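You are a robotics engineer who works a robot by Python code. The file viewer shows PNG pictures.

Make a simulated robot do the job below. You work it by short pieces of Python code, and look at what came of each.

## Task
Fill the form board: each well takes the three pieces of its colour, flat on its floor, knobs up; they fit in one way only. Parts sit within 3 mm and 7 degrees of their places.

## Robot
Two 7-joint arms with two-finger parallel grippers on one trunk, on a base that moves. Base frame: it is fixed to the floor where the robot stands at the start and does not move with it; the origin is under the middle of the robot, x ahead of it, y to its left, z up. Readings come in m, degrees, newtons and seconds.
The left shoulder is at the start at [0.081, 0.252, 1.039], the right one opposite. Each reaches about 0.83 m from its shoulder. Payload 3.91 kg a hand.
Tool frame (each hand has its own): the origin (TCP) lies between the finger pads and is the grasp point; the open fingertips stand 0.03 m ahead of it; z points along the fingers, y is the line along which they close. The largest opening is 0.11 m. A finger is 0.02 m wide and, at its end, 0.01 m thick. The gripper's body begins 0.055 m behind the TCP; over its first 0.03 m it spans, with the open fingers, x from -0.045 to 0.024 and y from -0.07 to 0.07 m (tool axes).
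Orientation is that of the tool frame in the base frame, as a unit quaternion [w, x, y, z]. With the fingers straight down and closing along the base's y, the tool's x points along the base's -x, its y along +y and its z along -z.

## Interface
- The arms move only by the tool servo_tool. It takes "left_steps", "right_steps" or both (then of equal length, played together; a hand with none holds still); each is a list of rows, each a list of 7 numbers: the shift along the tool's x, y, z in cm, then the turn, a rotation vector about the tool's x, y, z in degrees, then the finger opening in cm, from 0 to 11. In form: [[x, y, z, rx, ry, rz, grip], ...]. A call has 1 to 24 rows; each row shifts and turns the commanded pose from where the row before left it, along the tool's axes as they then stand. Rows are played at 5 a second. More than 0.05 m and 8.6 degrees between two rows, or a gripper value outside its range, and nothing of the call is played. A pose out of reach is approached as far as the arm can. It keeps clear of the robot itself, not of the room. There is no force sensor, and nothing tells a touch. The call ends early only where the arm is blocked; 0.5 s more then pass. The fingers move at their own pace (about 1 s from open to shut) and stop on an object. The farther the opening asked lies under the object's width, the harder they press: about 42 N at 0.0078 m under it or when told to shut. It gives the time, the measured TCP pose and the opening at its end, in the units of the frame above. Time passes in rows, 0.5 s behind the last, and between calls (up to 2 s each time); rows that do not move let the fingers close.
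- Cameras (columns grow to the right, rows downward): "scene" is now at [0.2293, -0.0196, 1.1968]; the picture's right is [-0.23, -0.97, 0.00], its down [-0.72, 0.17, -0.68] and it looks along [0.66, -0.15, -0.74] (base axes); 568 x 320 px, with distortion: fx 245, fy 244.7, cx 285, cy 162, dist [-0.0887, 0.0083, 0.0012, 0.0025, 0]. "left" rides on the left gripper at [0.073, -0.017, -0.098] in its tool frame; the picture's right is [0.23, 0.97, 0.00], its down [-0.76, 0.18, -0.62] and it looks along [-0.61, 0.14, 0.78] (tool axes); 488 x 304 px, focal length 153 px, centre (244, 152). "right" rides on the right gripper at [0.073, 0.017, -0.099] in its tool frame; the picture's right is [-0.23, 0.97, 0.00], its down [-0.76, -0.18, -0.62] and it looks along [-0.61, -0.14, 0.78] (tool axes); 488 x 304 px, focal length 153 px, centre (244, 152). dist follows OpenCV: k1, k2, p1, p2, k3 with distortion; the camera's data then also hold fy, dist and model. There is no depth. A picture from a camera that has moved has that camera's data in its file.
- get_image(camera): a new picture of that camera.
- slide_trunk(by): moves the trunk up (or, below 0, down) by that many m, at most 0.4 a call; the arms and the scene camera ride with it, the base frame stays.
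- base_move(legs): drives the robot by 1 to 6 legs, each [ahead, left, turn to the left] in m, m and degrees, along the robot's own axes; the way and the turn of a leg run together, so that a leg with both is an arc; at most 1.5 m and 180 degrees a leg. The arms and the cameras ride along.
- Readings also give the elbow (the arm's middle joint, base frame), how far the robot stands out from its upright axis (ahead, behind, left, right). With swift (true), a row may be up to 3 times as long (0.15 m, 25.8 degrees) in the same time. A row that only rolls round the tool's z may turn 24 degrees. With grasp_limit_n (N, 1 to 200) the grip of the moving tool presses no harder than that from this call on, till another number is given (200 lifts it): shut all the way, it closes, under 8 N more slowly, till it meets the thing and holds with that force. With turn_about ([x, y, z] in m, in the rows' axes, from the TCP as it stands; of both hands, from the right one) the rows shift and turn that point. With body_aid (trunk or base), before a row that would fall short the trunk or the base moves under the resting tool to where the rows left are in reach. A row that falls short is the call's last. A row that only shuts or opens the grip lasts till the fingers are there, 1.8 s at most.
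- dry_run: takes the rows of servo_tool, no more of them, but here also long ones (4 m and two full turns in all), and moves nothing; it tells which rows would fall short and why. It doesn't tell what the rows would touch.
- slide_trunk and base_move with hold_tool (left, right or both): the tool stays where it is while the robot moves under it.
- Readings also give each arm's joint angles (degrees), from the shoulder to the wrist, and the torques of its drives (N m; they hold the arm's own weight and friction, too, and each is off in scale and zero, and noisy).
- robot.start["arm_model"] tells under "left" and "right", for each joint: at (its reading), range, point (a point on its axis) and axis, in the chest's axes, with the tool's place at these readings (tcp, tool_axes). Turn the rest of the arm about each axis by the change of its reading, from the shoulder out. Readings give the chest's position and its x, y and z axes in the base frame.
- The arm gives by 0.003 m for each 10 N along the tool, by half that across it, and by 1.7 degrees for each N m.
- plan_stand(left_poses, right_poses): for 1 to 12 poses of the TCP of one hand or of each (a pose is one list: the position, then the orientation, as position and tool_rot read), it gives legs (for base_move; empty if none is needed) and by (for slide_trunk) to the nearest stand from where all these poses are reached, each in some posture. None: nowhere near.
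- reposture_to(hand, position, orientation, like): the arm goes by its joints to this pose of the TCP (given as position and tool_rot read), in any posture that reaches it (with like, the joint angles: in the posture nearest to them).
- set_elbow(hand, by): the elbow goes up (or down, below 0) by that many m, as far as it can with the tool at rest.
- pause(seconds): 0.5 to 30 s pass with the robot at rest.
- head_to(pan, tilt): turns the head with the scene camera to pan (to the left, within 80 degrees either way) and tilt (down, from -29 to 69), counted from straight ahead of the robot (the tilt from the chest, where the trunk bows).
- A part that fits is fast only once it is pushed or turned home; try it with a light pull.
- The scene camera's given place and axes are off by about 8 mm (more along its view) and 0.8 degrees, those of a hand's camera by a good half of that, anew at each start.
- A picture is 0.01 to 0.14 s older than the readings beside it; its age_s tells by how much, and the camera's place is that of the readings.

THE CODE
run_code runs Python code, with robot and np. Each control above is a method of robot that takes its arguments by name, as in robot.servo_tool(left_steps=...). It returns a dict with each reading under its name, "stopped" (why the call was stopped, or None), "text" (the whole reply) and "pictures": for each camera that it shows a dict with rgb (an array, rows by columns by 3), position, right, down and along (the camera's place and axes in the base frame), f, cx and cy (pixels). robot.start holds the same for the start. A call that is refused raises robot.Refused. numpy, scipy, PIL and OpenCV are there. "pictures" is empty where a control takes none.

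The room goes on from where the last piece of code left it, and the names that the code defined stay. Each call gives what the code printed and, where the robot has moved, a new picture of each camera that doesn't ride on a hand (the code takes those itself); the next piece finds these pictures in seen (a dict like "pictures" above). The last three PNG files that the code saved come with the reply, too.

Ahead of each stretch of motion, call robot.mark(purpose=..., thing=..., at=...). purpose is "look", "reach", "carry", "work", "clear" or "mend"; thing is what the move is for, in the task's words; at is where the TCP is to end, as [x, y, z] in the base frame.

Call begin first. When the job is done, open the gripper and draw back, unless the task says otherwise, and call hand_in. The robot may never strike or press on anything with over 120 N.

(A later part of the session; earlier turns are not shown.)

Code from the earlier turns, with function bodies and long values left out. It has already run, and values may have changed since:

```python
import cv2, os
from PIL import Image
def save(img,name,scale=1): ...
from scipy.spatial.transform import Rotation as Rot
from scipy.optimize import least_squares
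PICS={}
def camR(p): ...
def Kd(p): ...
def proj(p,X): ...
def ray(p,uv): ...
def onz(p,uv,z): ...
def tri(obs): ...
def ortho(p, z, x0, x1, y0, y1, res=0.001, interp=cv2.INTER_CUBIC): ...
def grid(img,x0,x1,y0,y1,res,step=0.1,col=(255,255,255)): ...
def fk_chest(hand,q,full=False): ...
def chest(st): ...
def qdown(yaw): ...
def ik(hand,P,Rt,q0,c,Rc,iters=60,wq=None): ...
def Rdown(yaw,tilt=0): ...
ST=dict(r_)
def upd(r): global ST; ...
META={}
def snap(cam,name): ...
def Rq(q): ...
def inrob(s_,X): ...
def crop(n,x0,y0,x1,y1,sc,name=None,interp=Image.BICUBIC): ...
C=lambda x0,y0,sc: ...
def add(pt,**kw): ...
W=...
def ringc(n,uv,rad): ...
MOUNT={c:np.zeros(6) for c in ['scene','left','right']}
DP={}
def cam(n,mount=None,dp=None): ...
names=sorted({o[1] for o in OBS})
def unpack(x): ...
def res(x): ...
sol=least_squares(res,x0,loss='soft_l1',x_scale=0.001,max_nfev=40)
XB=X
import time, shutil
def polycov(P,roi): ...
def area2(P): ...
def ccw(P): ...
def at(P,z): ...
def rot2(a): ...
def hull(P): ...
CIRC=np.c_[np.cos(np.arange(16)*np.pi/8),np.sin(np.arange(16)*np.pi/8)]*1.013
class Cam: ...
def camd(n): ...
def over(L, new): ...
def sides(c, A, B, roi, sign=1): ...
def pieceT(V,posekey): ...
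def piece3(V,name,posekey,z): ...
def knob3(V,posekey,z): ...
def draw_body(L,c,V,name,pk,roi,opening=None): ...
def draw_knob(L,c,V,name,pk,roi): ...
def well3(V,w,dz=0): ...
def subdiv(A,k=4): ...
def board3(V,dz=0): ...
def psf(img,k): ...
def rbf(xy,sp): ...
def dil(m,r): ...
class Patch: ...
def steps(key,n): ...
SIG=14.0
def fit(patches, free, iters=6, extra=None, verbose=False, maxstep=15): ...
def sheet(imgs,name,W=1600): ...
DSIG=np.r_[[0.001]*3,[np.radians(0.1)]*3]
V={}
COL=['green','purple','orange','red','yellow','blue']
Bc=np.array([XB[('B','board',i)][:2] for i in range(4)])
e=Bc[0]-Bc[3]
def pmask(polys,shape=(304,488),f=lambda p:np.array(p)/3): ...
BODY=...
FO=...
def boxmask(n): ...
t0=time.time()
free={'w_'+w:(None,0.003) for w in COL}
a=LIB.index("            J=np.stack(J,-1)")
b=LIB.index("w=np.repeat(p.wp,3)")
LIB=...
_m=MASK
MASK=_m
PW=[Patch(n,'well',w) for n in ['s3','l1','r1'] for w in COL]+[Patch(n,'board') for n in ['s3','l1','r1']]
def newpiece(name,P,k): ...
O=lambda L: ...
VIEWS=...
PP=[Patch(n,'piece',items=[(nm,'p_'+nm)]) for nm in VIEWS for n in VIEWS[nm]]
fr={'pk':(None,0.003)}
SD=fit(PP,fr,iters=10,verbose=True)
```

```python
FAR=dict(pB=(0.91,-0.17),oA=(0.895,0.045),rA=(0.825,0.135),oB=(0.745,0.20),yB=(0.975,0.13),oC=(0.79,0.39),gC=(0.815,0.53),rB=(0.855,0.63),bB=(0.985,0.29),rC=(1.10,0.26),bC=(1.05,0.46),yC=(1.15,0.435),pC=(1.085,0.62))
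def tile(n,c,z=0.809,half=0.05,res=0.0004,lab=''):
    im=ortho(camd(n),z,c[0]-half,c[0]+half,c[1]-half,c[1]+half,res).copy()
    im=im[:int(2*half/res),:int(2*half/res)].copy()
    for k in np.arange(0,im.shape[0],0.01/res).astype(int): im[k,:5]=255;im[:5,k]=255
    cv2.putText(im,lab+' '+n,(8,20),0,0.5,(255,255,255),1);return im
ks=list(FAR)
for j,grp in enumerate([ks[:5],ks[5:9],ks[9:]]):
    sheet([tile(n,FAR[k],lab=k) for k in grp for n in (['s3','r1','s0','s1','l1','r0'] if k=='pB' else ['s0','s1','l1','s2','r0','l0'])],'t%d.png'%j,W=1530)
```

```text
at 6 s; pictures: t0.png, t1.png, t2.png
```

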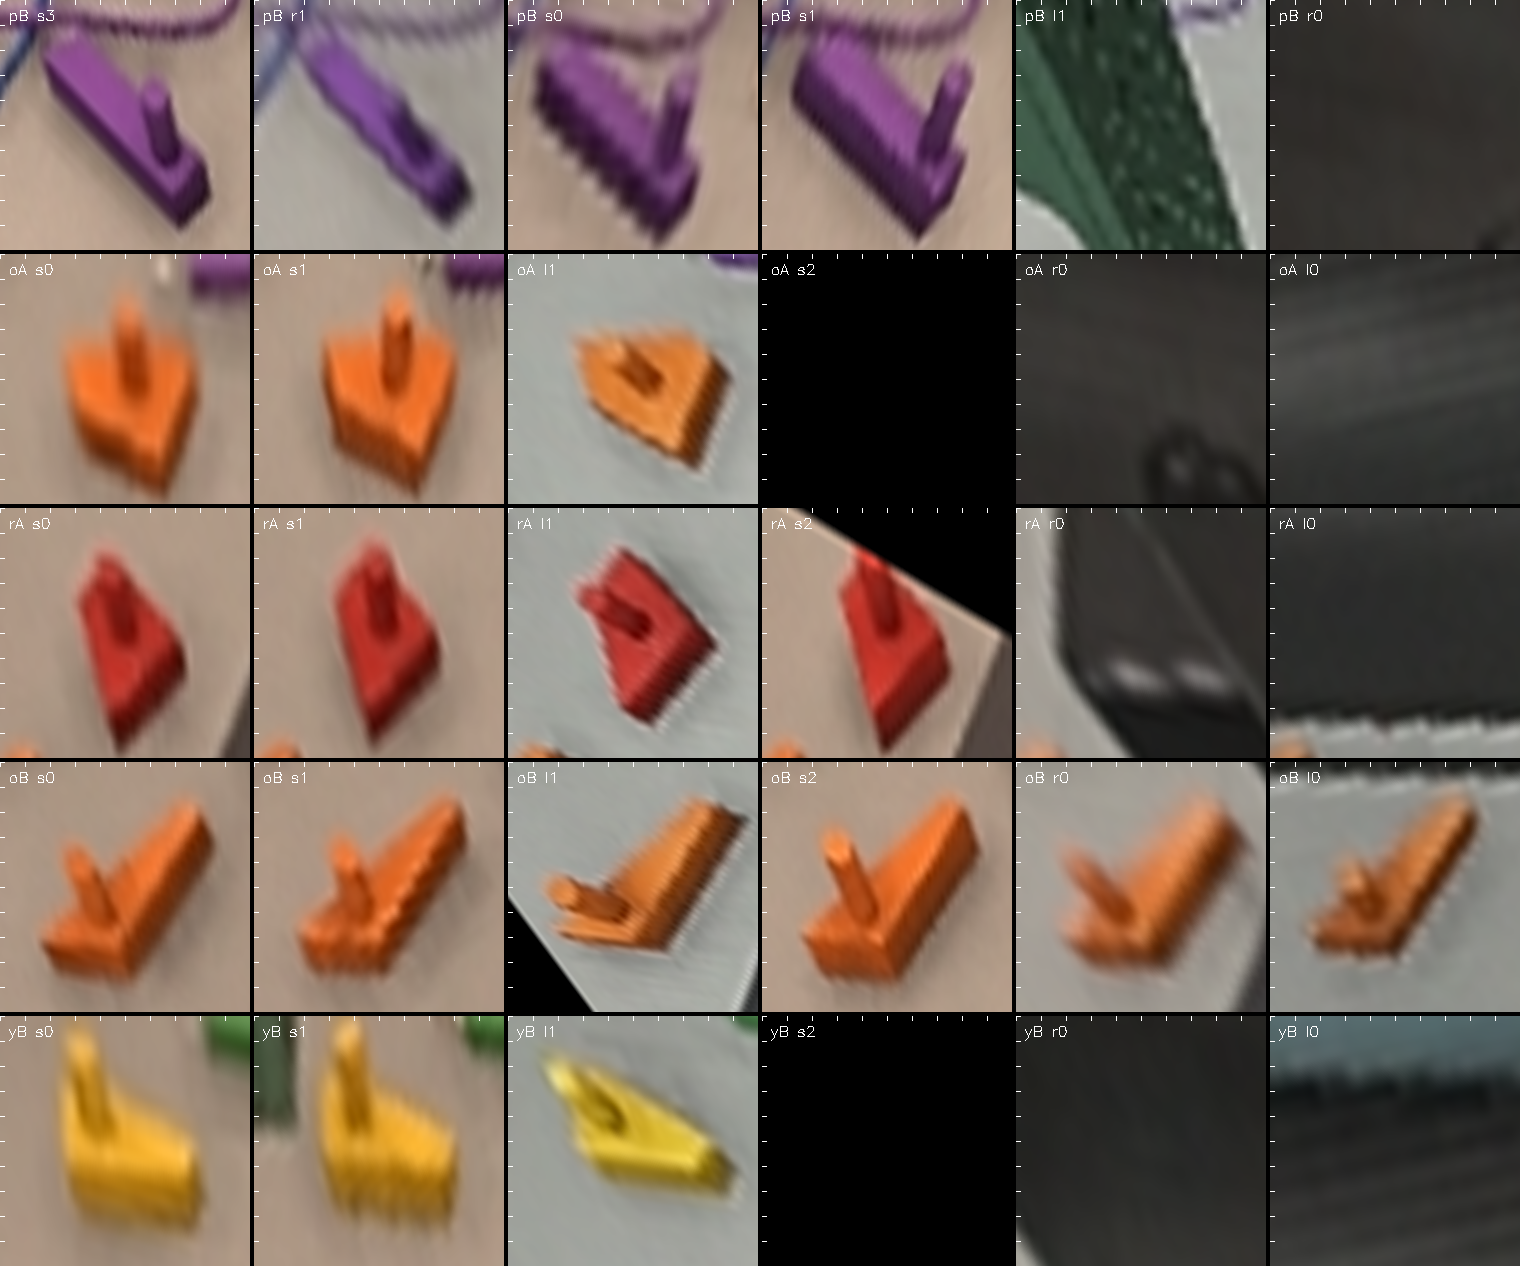

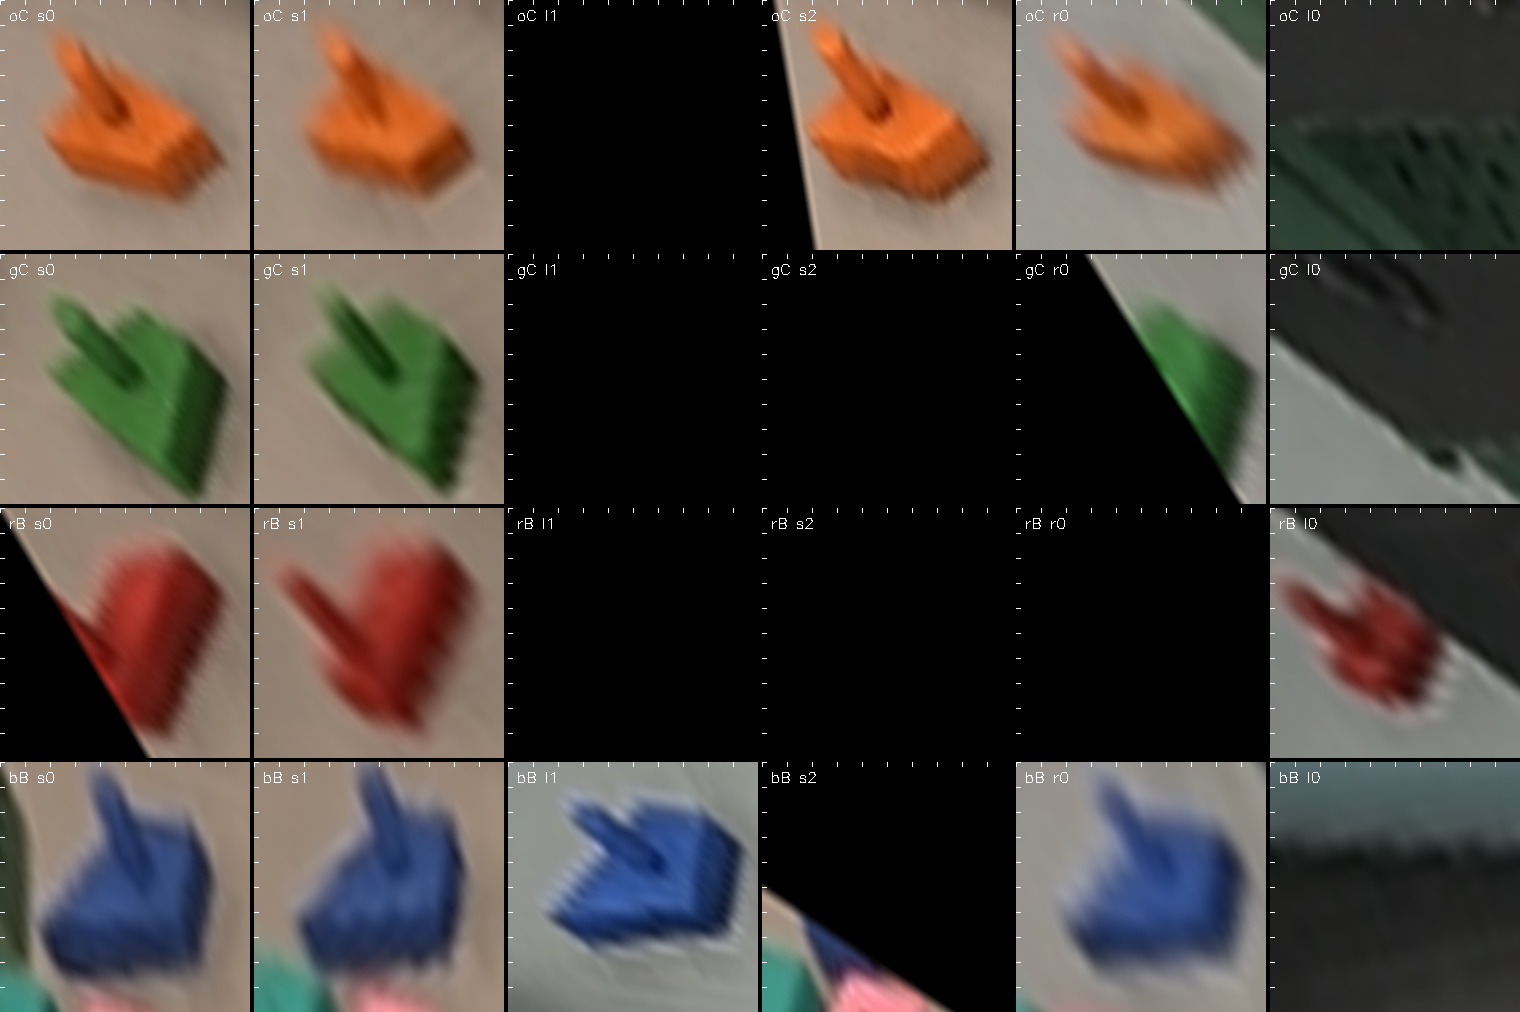

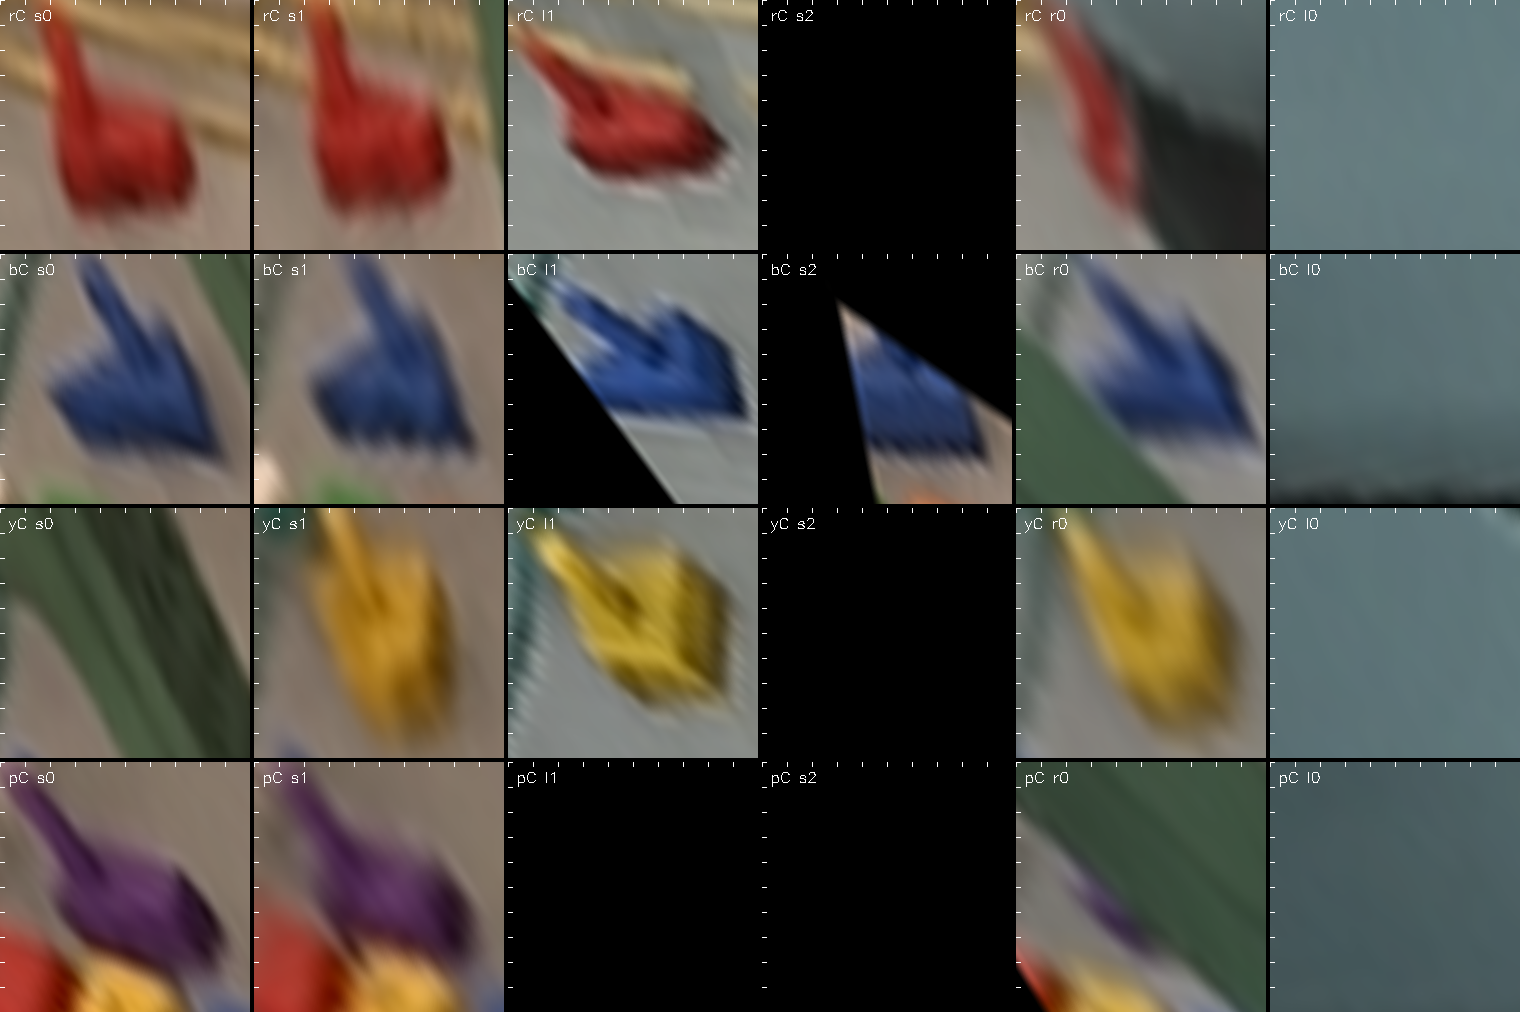

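```python
INIT=dict(pB=([(45,58),(78,30),(197,160),(177,187)],(166,152),['s3','s0','s1','r1']),
oA=([(64,84),(187,76),(200,101),(167,194),(82,146)],(137,126),['s0','s1','l1']),
rA=([(108,40),(178,124),(113,197),(78,87)],(125,120),['s0','s1','l1','s2']),
oB=([(40,173),(188,33),(203,41),(123,178)],(108,152),['s0','s1','l1','s2','l0']),
yB=([(62,62),(195,120),(190,152),(66,138)],(100,108),['s0','s1','l1']),
oC=([(46,130),(103,55),(196,108),(146,152)],(120,112),['s0','s1','s2','r0']),
gC=([(45,111),(140,51),(185,91),(160,201)],(132,122),['s0','s1']),
rB=([(61,152),(131,32),(180,35),(121,182)],(105,150),['s0','s1']),
bB=([(40,163),(125,53),(190,58),(172,153)],(145,105),['s0','s1','l1','r0']),
rC=([(52,85),(165,95),(175,130),(55,150)],(90,110),['s0','s1','l1']),
bC=([(45,126),(150,56),(163,60),(190,141)],(145,110),['s0','s1','l1','r0']),
yC=([(50,65),(160,30),(165,150),(85,130)],(120,95),['s1','l1','r0']),
pC=([(50,125),(95,70),(175,100),(170,160)],(95,115),['s0','s1']))
TL=lambda c,L:np.array([[c[0]+0.05-r*0.0004,c[1]+0.05-cc*0.0004] for cc,r in L])
for nm,(L,k,vs) in INIT.items():
    newpiece(nm,TL(FAR[nm],L),TL(FAR[nm],[k])[0]);VIEWS[nm]=vs
V['pk']=np.array([0.010,0.0156,0.0058])
out=[]
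for nm in INIT:
    PP=[Patch(n,'piece',items=[(nm,'p_'+nm)],margin=3) for n in VIEWS[nm]]
    SD=fit(PP,{'s_'+nm:(None,0.002),'p_'+nm:(None,[.002,.002,0,0,0,0])},iters=10,maxstep=10)
    out+=[p.view(4) for p in PP if p.ok]
sheet(out,'v.png')
def desc(P):
    P=P.reshape(-1,2);e=np.roll(P,-1,0)-P;L=np.linalg.norm(e,axis=1);a=np.arctan2(e[:,1],e[:,0]);ang=180-np.degrees((a-np.roll(a,1)+np.pi)%(2*np.pi)-np.pi)
    return ' '.join('<%.0f> %.1f'%(x,l*1e3) for x,l in zip(ang,L))+'  A=%.0f'%(area2(P)*1e6)
for w in COL:
    print(w,desc(V['w_'+w]))
    for s_ in 'ABC': print('   ',w[0]+s_,desc(V['s_'+w[0]+s_]),V['p_'+w[0]+s_][:2])
```

```text
green <141> 35.7 <118> 52.8 <105> 48.0 <122> 40.5 <122> 49.1 <111> 36.6  A=4912
    gA <122> 31.5 <61> 54.0 <105> 31.1 <72> 46.7  A=1434 [ 0.4466 -0.4515]
    gB <64> 12.6 <145> 33.5 <118> 49.6 <33> 76.4  A=1165 [ 0.7905 -0.3151]
    gC <66> 49.9 <108> 25.7 <112> 44.8 <74> 58.7  A=1869 [0.8148 0.5271]
purple <88> 55.4 <114> 65.2 <72> 80.0 <86> 68.4  A=4378
    pA <70> 48.9 <76> 45.0 <99> 23.1 <115> 44.0  A=1525 [ 0.7208 -0.2109]
    pB <84> 19.4 <95> 72.8 <101> 17.9 <80> 78.0  A=1390 [ 0.8983 -0.1866]
    pC <94> 20.0 <96> 38.1 <106> 30.3 <63> 49.8  A=1052 [1.0874 0.6314]
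orange <76> 54.7 <127> 38.8 <139> 48.2 <81> 60.1 <118> 66.4  A=4546
    oA <132> 39.5 <80> 41.5 <123> 10.9 <124> 46.7 <83> 25.2  A=1662 [0.8935 0.0389]
    oB <117> 61.7 <96> 8.4 <99> 80.6 <48> 33.5  A=1258 [0.7357 0.2083]
    oC <124> 27.3 <73> 45.5 <97> 39.3 <66> 44.0  A=1382 [0.7952 0.3932]
red <76> 78.1 <76> 77.7 <78> 51.8 <129> 54.9  A=4054
    rA <126> 48.5 <56> 42.4 <102> 42.0 <77> 23.9  A=1342 [0.8277 0.1332]
    rB <93> 62.7 <66> 21.9 <119> 55.5 <82> 25.3  A=1326 [0.8439 0.6351]
    rC <85> 48.3 <94> 16.0 <104> 49.2 <77> 31.7  A=1145 [1.1062 0.2737]
yellow <105> 48.3 <123> 42.8 <111> 56.1 <98> 59.5 <103> 56.0  A=4713
    yA <47> 37.1 <123> 40.1 <111> 20.9 <79> 68.6  A=1327 [ 0.4915 -0.6925]
    yB <97> 50.0 <99> 14.3 <103> 61.7 <60> 37.7  A=1364 [0.9829 0.1388]
    yC <115> 34.9 <87> 48.1 <77> 50.0 <81> 37.6  A=1767 [1.1585 0.4362]
blue <80> 78.9 <99> 34.9 <122> 58.4 <114> 33.6 <124> 60.7  A=4601
    bA <92> 72.8 <110> 16.7 <99> 34.0 <122> 55.9 <117> 5.1  A=1579 [ 0.3931 -0.574 ]
    bB <103> 38.7 <86> 27.3 <123> 56.8 <48> 56.4  A=1709 [0.994  0.2826]
    bC <72> 33.9 <100> 5.6 <152> 53.3 <36> 59.0  A=1023 [1.0586 0.4503]
at 6 s; pictures: v.png
```

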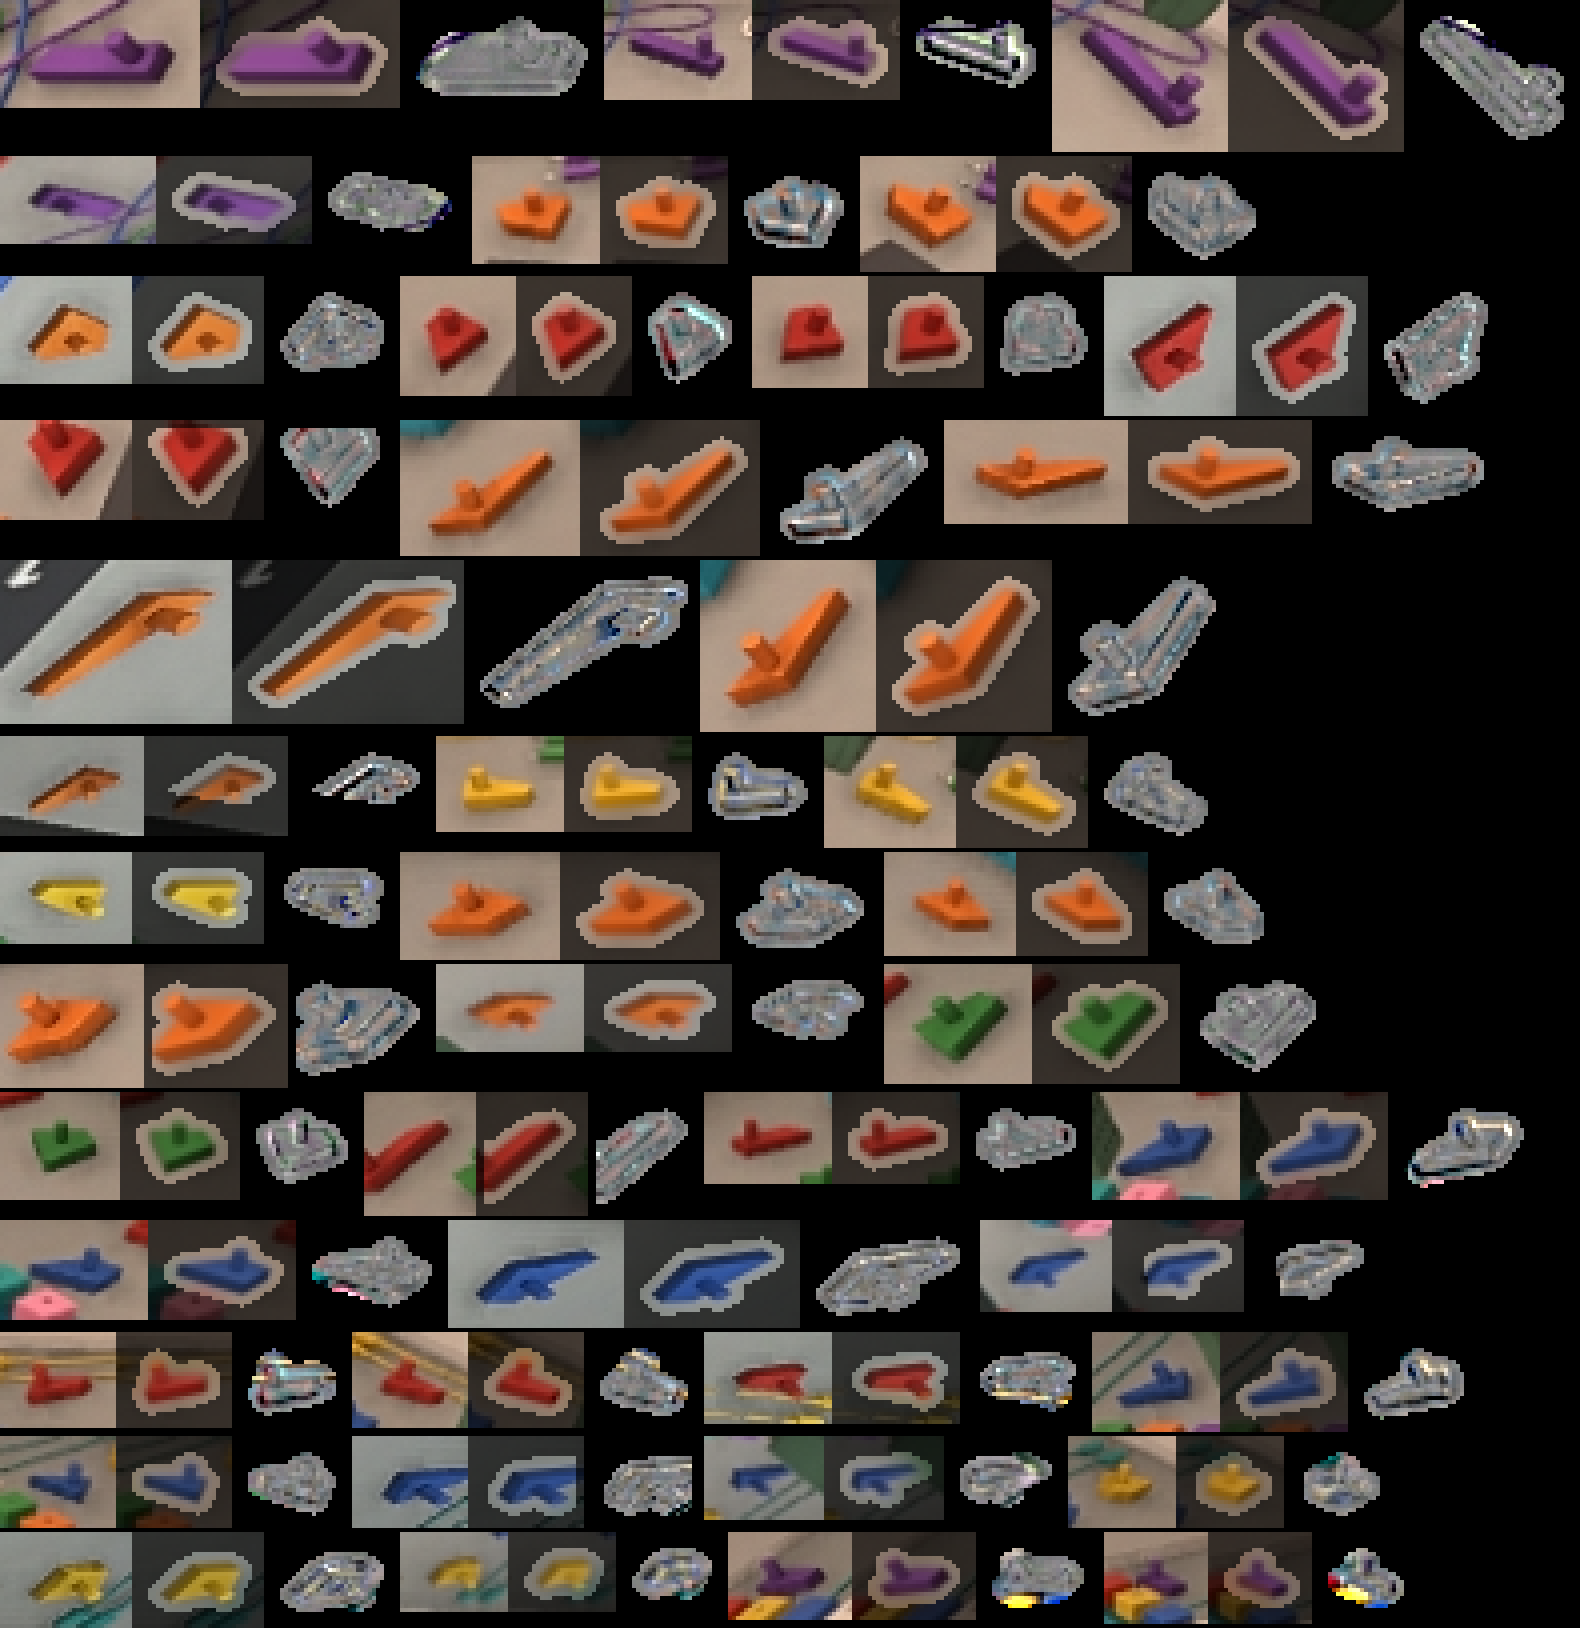

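```python
LIB2=r'''
from scipy.optimize import minimize
import itertools
def xf(P,p): return P@rot2(p[2]).T+p[:2]
def normals(P):
    e=np.roll(P,-1,0)-P;n=np.c_[e[:,1],-e[:,0]];n/=np.linalg.norm(n,axis=1,keepdims=True);return n,(n*P).sum(1)
def wallgaps(Wp,P):
    n,d=normals(Wp);return d[None,:]-P@n.T   # vertex x wall
def sep(A,B):
    n,d=normals(A);a=(B@n.T-d).min(0);n2,d2=normals(B);b=(A@n2.T-d2).min(0)
    return max(a.max(),b.max())
def sepgaps(A,B):
    n,d=normals(A);Ga=B@n.T-d;n2,d2=normals(B);Gb=A@n2.T-d2
    a,b=Ga.min(0),Gb.min(0);m=max(len(A),len(B))
    g=Ga[:,a.argmax()] if a.max()>b.max() else Gb[:,b.argmax()]
    return np.r_[g,np.full(m-len(g),0.05)]
def allgaps(Wp,Ps):
    return np.concatenate([wallgaps(Wp,P).ravel() for P in Ps]+[sepgaps(A,B) for A,B in itertools.combinations(Ps,2)])
def settle(Wp,S,poses,free=None,soft=0.0003):
    poses=np.array(poses,float);free=list(range(len(S))) if free is None else free
    def mk(x):
        p=poses.copy();p[free]+=x.reshape(-1,3)*[1e-3,1e-3,0.03];return p
    def f(x,sf):
        g=allgaps(Wp,[xf(s,q) for s,q in zip(S,mk(x))]);m=g.min()
        return (-m+sf*np.log(np.exp(-(g-m)/sf).sum()))*1e3
    x=np.zeros(3*len(free))
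    for sf in (0.001,soft): x=minimize(f,x,args=(sf,),method='BFGS',options=dict(maxiter=60,gtol=1e-3)).x
    p=mk(x);return p,allgaps(Wp,[xf(s,q) for s,q in zip(S,p)]).min()
def cands(Wp,S,tol=0.004):
    out=[];n,d=normals(Wp);m=len(Wp)
    for i in range(m):
        ew=Wp[(i+1)%m]-Wp[i]
        for j in range(len(S)):
            es=S[(j+1)%len(S)]-S[j]
            if np.linalg.norm(es)<0.012: continue
            a=np.arctan2(ew[1],ew[0])-np.arctan2(es[1],es[0]);R=rot2(a)
            for vw,vs in ((Wp[i],S[j]),(Wp[(i+1)%m],S[(j+1)%len(S)])):
                p=np.r_[vw-R@vs,a]
                if wallgaps(Wp,xf(S,p)).min()>-tol: out.append(p)
    return out
def solve(w,top=6,tol=0.005):
    Wp=V['w_'+w].reshape(-1,2);S=[V['s_'+w[0]+k].reshape(-1,2) for k in 'ABC']
    Cs=[cands(Wp,s,tol) for s in S];Ps=[[xf(s,p) for p in c] for s,c in zip(S,Cs)]
    G={(a,b):np.array([[sep(A,B) for B in Ps[b]] for A in Ps[a]]) for a,b in ((0,1),(0,2),(1,2))}
    sc=np.minimum(G[0,1],0)[:,:,None]+np.minimum(G[0,2],0)[:,None,:]+np.minimum(G[1,2],0)[None,:,:]
    res=[];seen_=[]
    for f in np.argsort(-sc.ravel())[:200]:
        ijk=np.unravel_index(f,sc.shape);p=np.array([Cs[a][ijk[a]] for a in range(3)])
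        if any(np.abs(p[:,:2]-q[:,:2]).max()<0.006 and np.abs((p[:,2]-q[:,2]+np.pi)%(2*np.pi)-np.pi).max()<0.25 for q in seen_): continue
        seen_.append(p);res.append(settle(Wp,S,p))
        if len(res)>=top: break
    res.sort(key=lambda r:-r[1]);return res
def drawsol(w,poses,sc=4000,size=440,txt=''):
    Wp=V['w_'+w].reshape(-1,2);c=Wp.mean(0);im=np.full((size,size,3),255,np.uint8)
    f=lambda P:np.round((np.c_[-(P[:,1]-c[1]),-(P[:,0]-c[0])]*sc+size/2)*8).astype(np.int32)
    cv2.polylines(im,[f(Wp)],True,(0,0,0),1,cv2.LINE_AA,3)
    for k,p,col in zip('ABC',poses,[(220,0,0),(0,150,0),(0,0,255)]):
        cv2.polylines(im,[f(xf(V['s_'+w[0]+k].reshape(-1,2),p)),f(CIRC*0.006+p[:2])],True,col,1,cv2.LINE_AA,3)
        q=f(p[None,:2])[0]//8;cv2.putText(im,w[0]+k,(int(q[0])-12,int(q[1])+5),0,0.55,col,1)
    cv2.putText(im,w+' '+txt,(5,18),0,0.55,(0,0,0),1);return im
'''
open('lib2.py','w').write(LIB2);exec(LIB2)
SOL={};ims=[]
for w in COL:
    rs=solve(w);SOL[w]=rs[0][0];print(w,[round(r[1]*1e3,2) for r in rs],np.degrees(rs[0][0][:,2]).round())
    ims.append(drawsol(w,SOL[w],txt='%.2f'%(rs[0][1]*1e3)))
sheet(ims,'v.png',W=1400)
```

```text
green [np.float64(-0.11), np.float64(-0.11), np.float64(-0.11), np.float64(-0.93), np.float64(-2.23), np.float64(-2.93)] [106.  -4.  91.]
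purple [np.float64(-0.56), np.float64(-1.55), np.float64(-2.31), np.float64(-2.32), np.float64(-2.5), np.float64(-2.53)] [-213.  206.  266.]
orange [np.float64(-0.27), np.float64(-0.27), np.float64(-0.27), np.float64(-2.32), np.float64(-2.57), np.float64(-2.82)] [-116.  171.  -14.]
red [np.float64(-1.29), np.float64(-1.29), np.float64(-1.5), np.float64(-2.5), np.float64(-3.04), np.float64(-3.06)] [-55. -16. 165.]
yellow [np.float64(-1.74), np.float64(-2.3), np.float64(-2.32), np.float64(-2.32), np.float64(-3.29), np.float64(-4.1)] [-330.    6.   87.]
blue [np.float64(0.02), np.float64(0.02), np.float64(-1.36), np.float64(-2.97), np.float64(-4.14), np.float64(-4.29)] [-93.   9. -20.]
at 6 s; pictures: v.png
```

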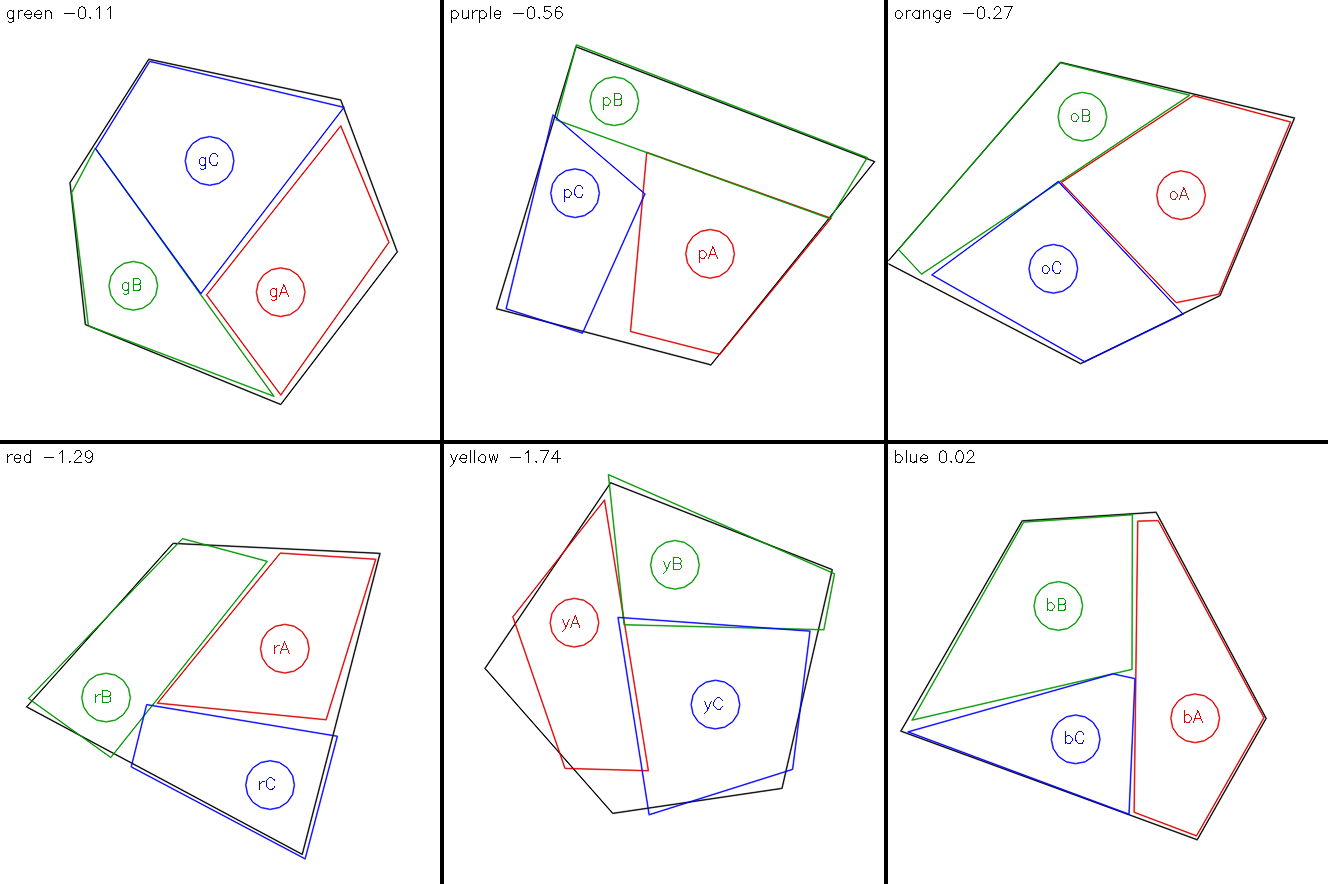

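```python
# nominal camera pose in the tool frame
def nomcam(h):
    sgn=1 if h=='left' else -1
    rv=[]
    for n in PICS:
        if META[n]['cam']==h: rv.append(Rq(META[n]['st'][h+'_tool_rot']).T@camR(PICS[n]))
    return np.array([0.073,-0.017*sgn,-0.0985]),Rot.from_matrix(np.array(rv)).mean().as_matrix()
NOM={h:nomcam(h) for h in ['left','right']}
def toolcam(h,m=None):
    m=V['m_'+h] if m is None else m;t,R=NOM[h]
    return t+R@m[:3],R@cv2.Rodrigues(m[3:6])[0]
def toolproj(h,X,m=None):
    t,R=toolcam(h,m);Xc=(np.asarray(X,float)-t)@R;k=V['k_'+h]
    return Xc[:,:2]/Xc[:,2:]*152.8*(1+k[2])+[244+k[0],152+k[1]]
def avgpic(cam_,k=6): return np.mean([robot.get_image(camera=cam_)['pictures'][cam_]['rgb'].astype(np.float32) for _ in range(k)],0)
for n in ['l1','r1','s3']: PICS[n]['f32']=avgpic(META[n]['cam'])
ims=[]
for h,n,boxes in [('left','l1',[(120,95,200,165),(278,120,358,190)]),('right','r1',[(120,125,200,205),(285,98,365,178)])]:
    for (x0,y0,x1,y1),sg in zip(boxes,[-1,1]):
        sc=10;a=np.clip((PICS[n]['f32'][y0:y1,x0:x1]/255)**0.6*255*1.2,0,255).astype(np.uint8)
        im=cv2.resize(a,None,fx=sc,fy=sc,interpolation=cv2.INTER_CUBIC)
        f=lambda X:np.round(((toolproj(h,X)-[x0,y0]+0.5)*sc)).astype(np.int32)
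        cv2.polylines(im,[f([[0.01,sg*0.055,-0.05],[0.01,sg*0.055,0.03],[-0.01,sg*0.055,0.03],[-0.01,sg*0.055,-0.05]]),f([[0.01,sg*0.055,0.03],[0.01,sg*0.065,0.03],[0.01,sg*0.065,-0.05]])],False,(255,0,0),1)
        ims.append(im)
sheet(ims,'v.png',W=1610);print(NOM)
```

```text
{'left': (array([ 0.073 , -0.017 , -0.0985]), array([[ 0.2276, -0.762 , -0.6062],
       [ 0.9737,  0.178 ,  0.1419],
       [-0.0002, -0.6226,  0.7825]])), 'right': (array([ 0.073 ,  0.017 , -0.0985]), array([[-0.2287, -0.7618, -0.6061],
       [ 0.9735, -0.1794, -0.1419],
       [-0.0006, -0.6224,  0.7827]]))}
at 6 s; pictures: v.png
```

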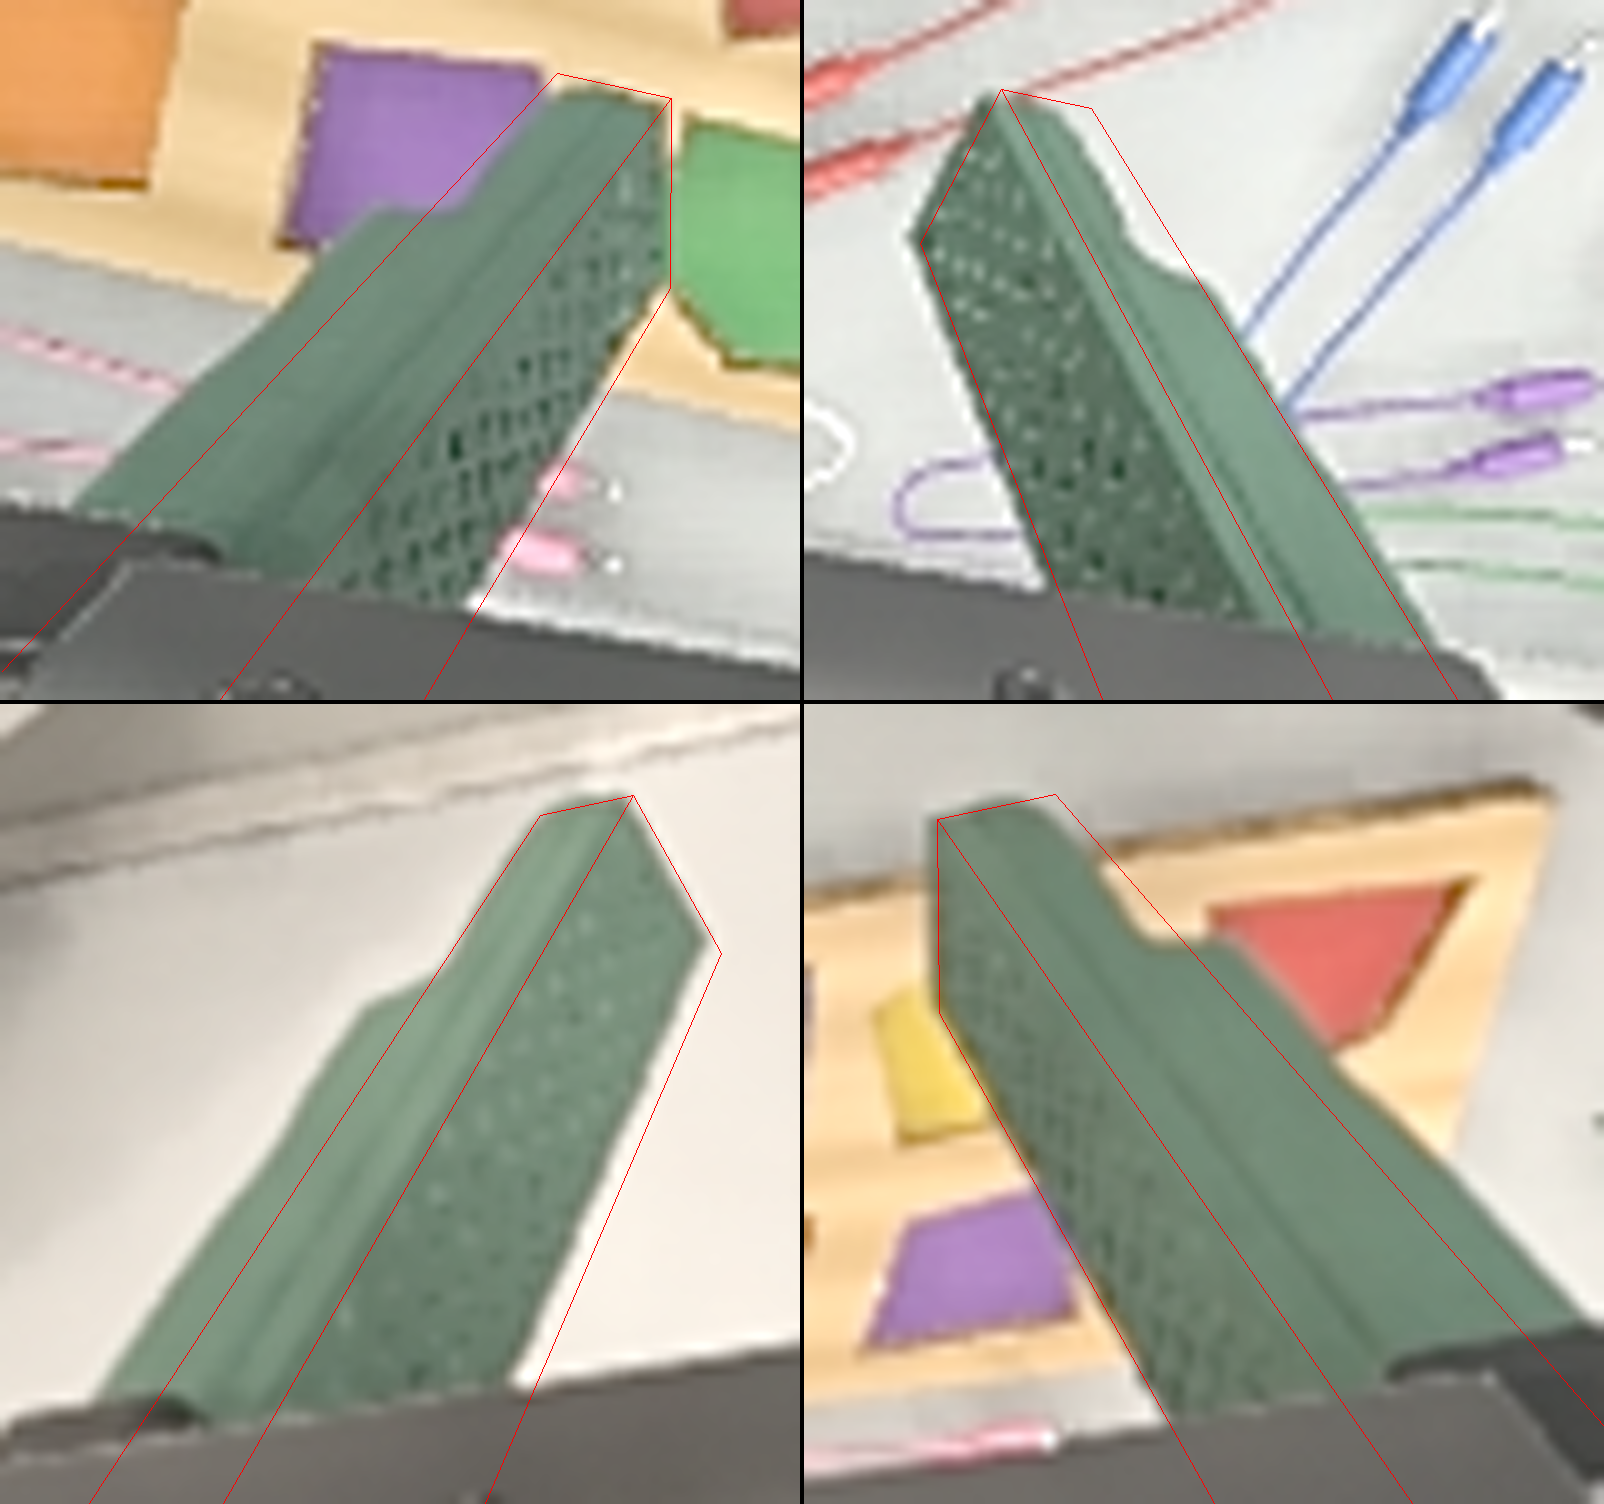

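```python
FOBS={'left':[(-1,C(120,95,10),(668,292),(665,103),(470,600)),(1,C(278,120,10),(107,238),(181,93),(241,585))],
'right':[(-1,C(120,125,10),(708,236),(625,89),(512,676)),(1,C(285,98,10),(124,296),(123,111),(364,716))]}
def fingres(h,m):
    r=[]
    for sg,cc,a,b,e in FOBS[h]:
        p=toolproj(h,[[-0.01,sg*0.055,0.03],[0.01,sg*0.055,0.03],[-0.01,sg*0.055,-0.03]],m)
        d=p[2]-p[0];d/=np.linalg.norm(d);q=cc(*e)-p[0]
        r+=list(p[0]-cc(*a))+list(p[1]-cc(*b))+[d[0]*q[1]-d[1]*q[0]]
    return np.array(r)/0.4
def res2(x):
    M,D,X,z=unpack(x);return np.r_[res(x),fingres('left',M['left']),fingres('right',M['right'])]
sol=least_squares(res2,sol.x,loss='soft_l1',x_scale=0.001,max_nfev=40)
M,D,X,z=unpack(sol.x);print(z,sol.cost)
cov=np.linalg.inv(sol.jac.T@sol.jac);sd=np.sqrt(np.diag(cov))
for i,c in enumerate(M): print(c,M[c][:3]*1e3,np.degrees(M[c][3:]),sd[6*i:6*i+3]*1e3,np.degrees(sd[6*i+3:6*i+6]))
print(sd[18+6*len(names):][:3],fingres('left',M['left'])*.4,fingres('right',M['right'])*.4)
ii=list(range(18))+[18+6*len(names)+2];PRI_mu=sol.x[ii];PRI_L=np.linalg.cholesky(np.linalg.inv(cov[np.ix_(ii,ii)])).T
def prior(V): return PRI_L@(np.r_[V['m_scene'],V['m_left'],V['m_right'],V['zt']]-PRI_mu)
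for c in M: V['m_'+c]=M[c].copy()
for n in names: V['d_'+n]=D[n].copy()
V['zt'][0]=z['T'];DPB={n:D[n].copy() for n in names}
PW=[Patch(n,'well',w) for n in ['s3','l1','r1'] for w in COL]+[Patch(n,'board') for n in ['s3','l1','r1']]
PP=[Patch(n,'piece',items=[(nm,'p_'+nm)]) for nm in ['gA','bA','yA','gB','pA'] for n in VIEWS[nm]]
fr={'w_'+w:(None,0.003) for w in COL};fr.update({'bd':(None,0.003),'br':(None,[.003,.003,.02,.003,.003]),'pk':(None,0.002),'zt':(z['T'],0.0007)})
for nm in ['gA','bA','yA','gB','pA']: fr['s_'+nm]=(None,0.004);fr['p_'+nm]=(None,[.003,.003,0,0,0,0])
for n in ['s3','l1','r1','s2']: fr['d_'+n]=(DPB[n],DSIG*0.6)
SD=fit(PW+PP,fr,iters=6,verbose=True)
for k in ['zt','bd','br','pk','p_gA']: print(k,V[k],SD[k])
def fk(h,st=None,q=None):
    st=st or ST;c,Rc=chest(st);P,R=fk_chest(h,st[h+'_joint angles'] if q is None else q);return Rc@P+c,Rc@R
c_,Rc_=chest(ST)
for tgt,yaw in [((0.4466,-0.4515,0.90),-60),((0.4466,-0.4515,0.90),-100),((0.72,-0.47,0.87),46),((0.72,-0.47,0.87),6)]:
    for q0 in ([100,70,60,125,90,-90,100],[100,70,60,125,-90,90,-80],[100,45,60,100,90,-90,100],[100,45,60,100,-90,90,-80],ST['right_joint angles']):
        q,e=ik('right',tgt,Rdown(yaw),q0,c_,Rc_);print(tgt,yaw,q.round(),round(e,4),(fk_chest('right',q,True)[2][3]@Rc_.T+c_).round(2))
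```

```text
{'B': np.float64(0.8140757776624767), 'J': np.float64(0.8759295390307209), 'T': np.float64(0.8001421838638706), 'P': np.float64(0.8759295390307209)} 89.92573419440475
scene [ 4.2257  4.548  21.2909] [-0.039  -0.4749  0.2739] [1.0213 1.1645 1.0657] [0.1247 0.1089 0.1013]
left [ 1.178   3.8454 -7.9065] [-0.2303  0.2312 -0.1063] [0.3935 0.6127 0.6073] [0.2014 0.1209 0.1127]
right [ 4.0136 -0.2994 -0.4195] [ 0.0873  0.2454 -0.0111] [0.438  0.5525 0.5512] [0.1621 0.1423 0.1107]
[0.0017 0.0013 0.0018] [-0.3804 -0.2472 -0.0314 -0.2378  0.5584 -0.1332  0.6335  0.4272 -0.2299 -0.19  ] [ 0.2407  0.2708 -0.3907 -0.9119  0.4537  0.1861  0.3184 -0.0208 -0.7495 -0.4172]
0 17030.4 24.25
1 10297.8 18.88
2 8405.1 9.17
3 7692.9 11.03
4 7504.3 11.92
5 7406.1 8.41
zt [0.7986] [0.0003]
bd [0.0182 0.0062] [0.0001 0.0002]
br [ 0.6507 -0.5258 -0.4393  0.2044  0.2997] [0.0003 0.0002 0.0005 0.0002 0.0003]
pk [0.0106 0.0153 0.0057] [0.0001 0.0001 0.0001]
p_gA [ 0.4466 -0.4518  0.      0.      0.      0.    ] [0.0003 0.0003 0.     0.     0.     0.    ]
(0.4466, -0.4515, 0.9) -60 [-21. 141.  64. 135. 108. -70. 125.] 0.0 [ 0.3  -0.7   1.19]
(0.4466, -0.4515, 0.9) -60 [-35. 137.  78. 135. -77.  81. -52.] 0.0 [ 0.3  -0.72  1.13]
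(0.4466, -0.4515, 0.9) -60 [-10. 147.  51. 135. 114. -59. 120.] 0.0001 [ 0.29 -0.67  1.24]
(0.4466, -0.4515, 0.9) -60 [-11. 146.  52. 135. -67.  60. -59.] 0.0002 [ 0.29 -0.67  1.23]
(0.4466, -0.4515, 0.9) -60 [-14. 144.  56. 135. 111. -63. 122.] 0.0 [ 0.29 -0.68  1.22]
(0.4466, -0.4515, 0.9) -100 [-42. 136.  86. 135. 101. -87. 169.] 0.0002 [ 0.31 -0.73  1.1 ]
(0.4466, -0.4515, 0.9) -100 [-61. 138. 106. 135. -83. 102.  -9.] 0.0 [ 0.32 -0.73  1.02]
(0.4466, -0.4515, 0.9) -100 [-13. 145.  54. 135. 112. -62. 161.] 0.0 [ 0.29 -0.68  1.22]
(0.4466, -0.4515, 0.9) -100 [-13. 145.  54. 135. -68.  62. -19.] 0.0 [ 0.29 -0.68  1.22]
(0.4466, -0.4515, 0.9) -100 [-15. 144.  56. 135. 111. -64. 162.] 0.0 [ 0.29 -0.69  1.22]
(0.72, -0.47, 0.87) 46 [ 116.   11.  -72.   65.   76. -102.  -16.] 0.0 [ 0.44 -0.6   1.  ]
(0.72, -0.47, 0.87) 46 [ 168.   -2. -147.  107.  -91.    9. -140.] 0.1776 [ 0.4  -0.51  1.25]
(0.72, -0.47, 0.87) 46 [ 115.   10.  -69.   65.   74. -103.  -16.] 0.0 [ 0.44 -0.59  1.  ]
(0.72, -0.47, 0.87) 46 [ 170.  -13. -147.  106.  -83.    6. -137.] 0.1313 [ 0.41 -0.45  1.25]
(0.72, -0.47, 0.87) 46 [-48. 141.  81.  88.  95. -77.   1.] 0.1603 [ 0.34 -0.71  1.07]
(0.72, -0.47, 0.87) 6 [ 117.   11.  -73.   65.   77. -101.   24.] 0.0 [ 0.44 -0.6   1.01]
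(0.72, -0.47, 0.87) 6 [ 122.   12.  -83.   65.  -94.   95. -155.] 0.0 [ 0.44 -0.6   1.03]
(0.72, -0.47, 0.87) 6 [ 112.    9.  -64.   65.   69. -106.   23.] 0.0002 [ 0.44 -0.59  0.98]
(0.72, -0.47, 0.87) 6 [ 114.   10.  -68.   65. -107.  104. -157.] 0.0 [ 0.44 -0.59  0.99]
(0.72, -0.47, 0.87) 6 [-48. 141.  81.  88.  95. -77.  41.] 0.1596 [ 0.34 -0.71  1.08]
at 6 s; pictures: none, as the robot has not moved
```

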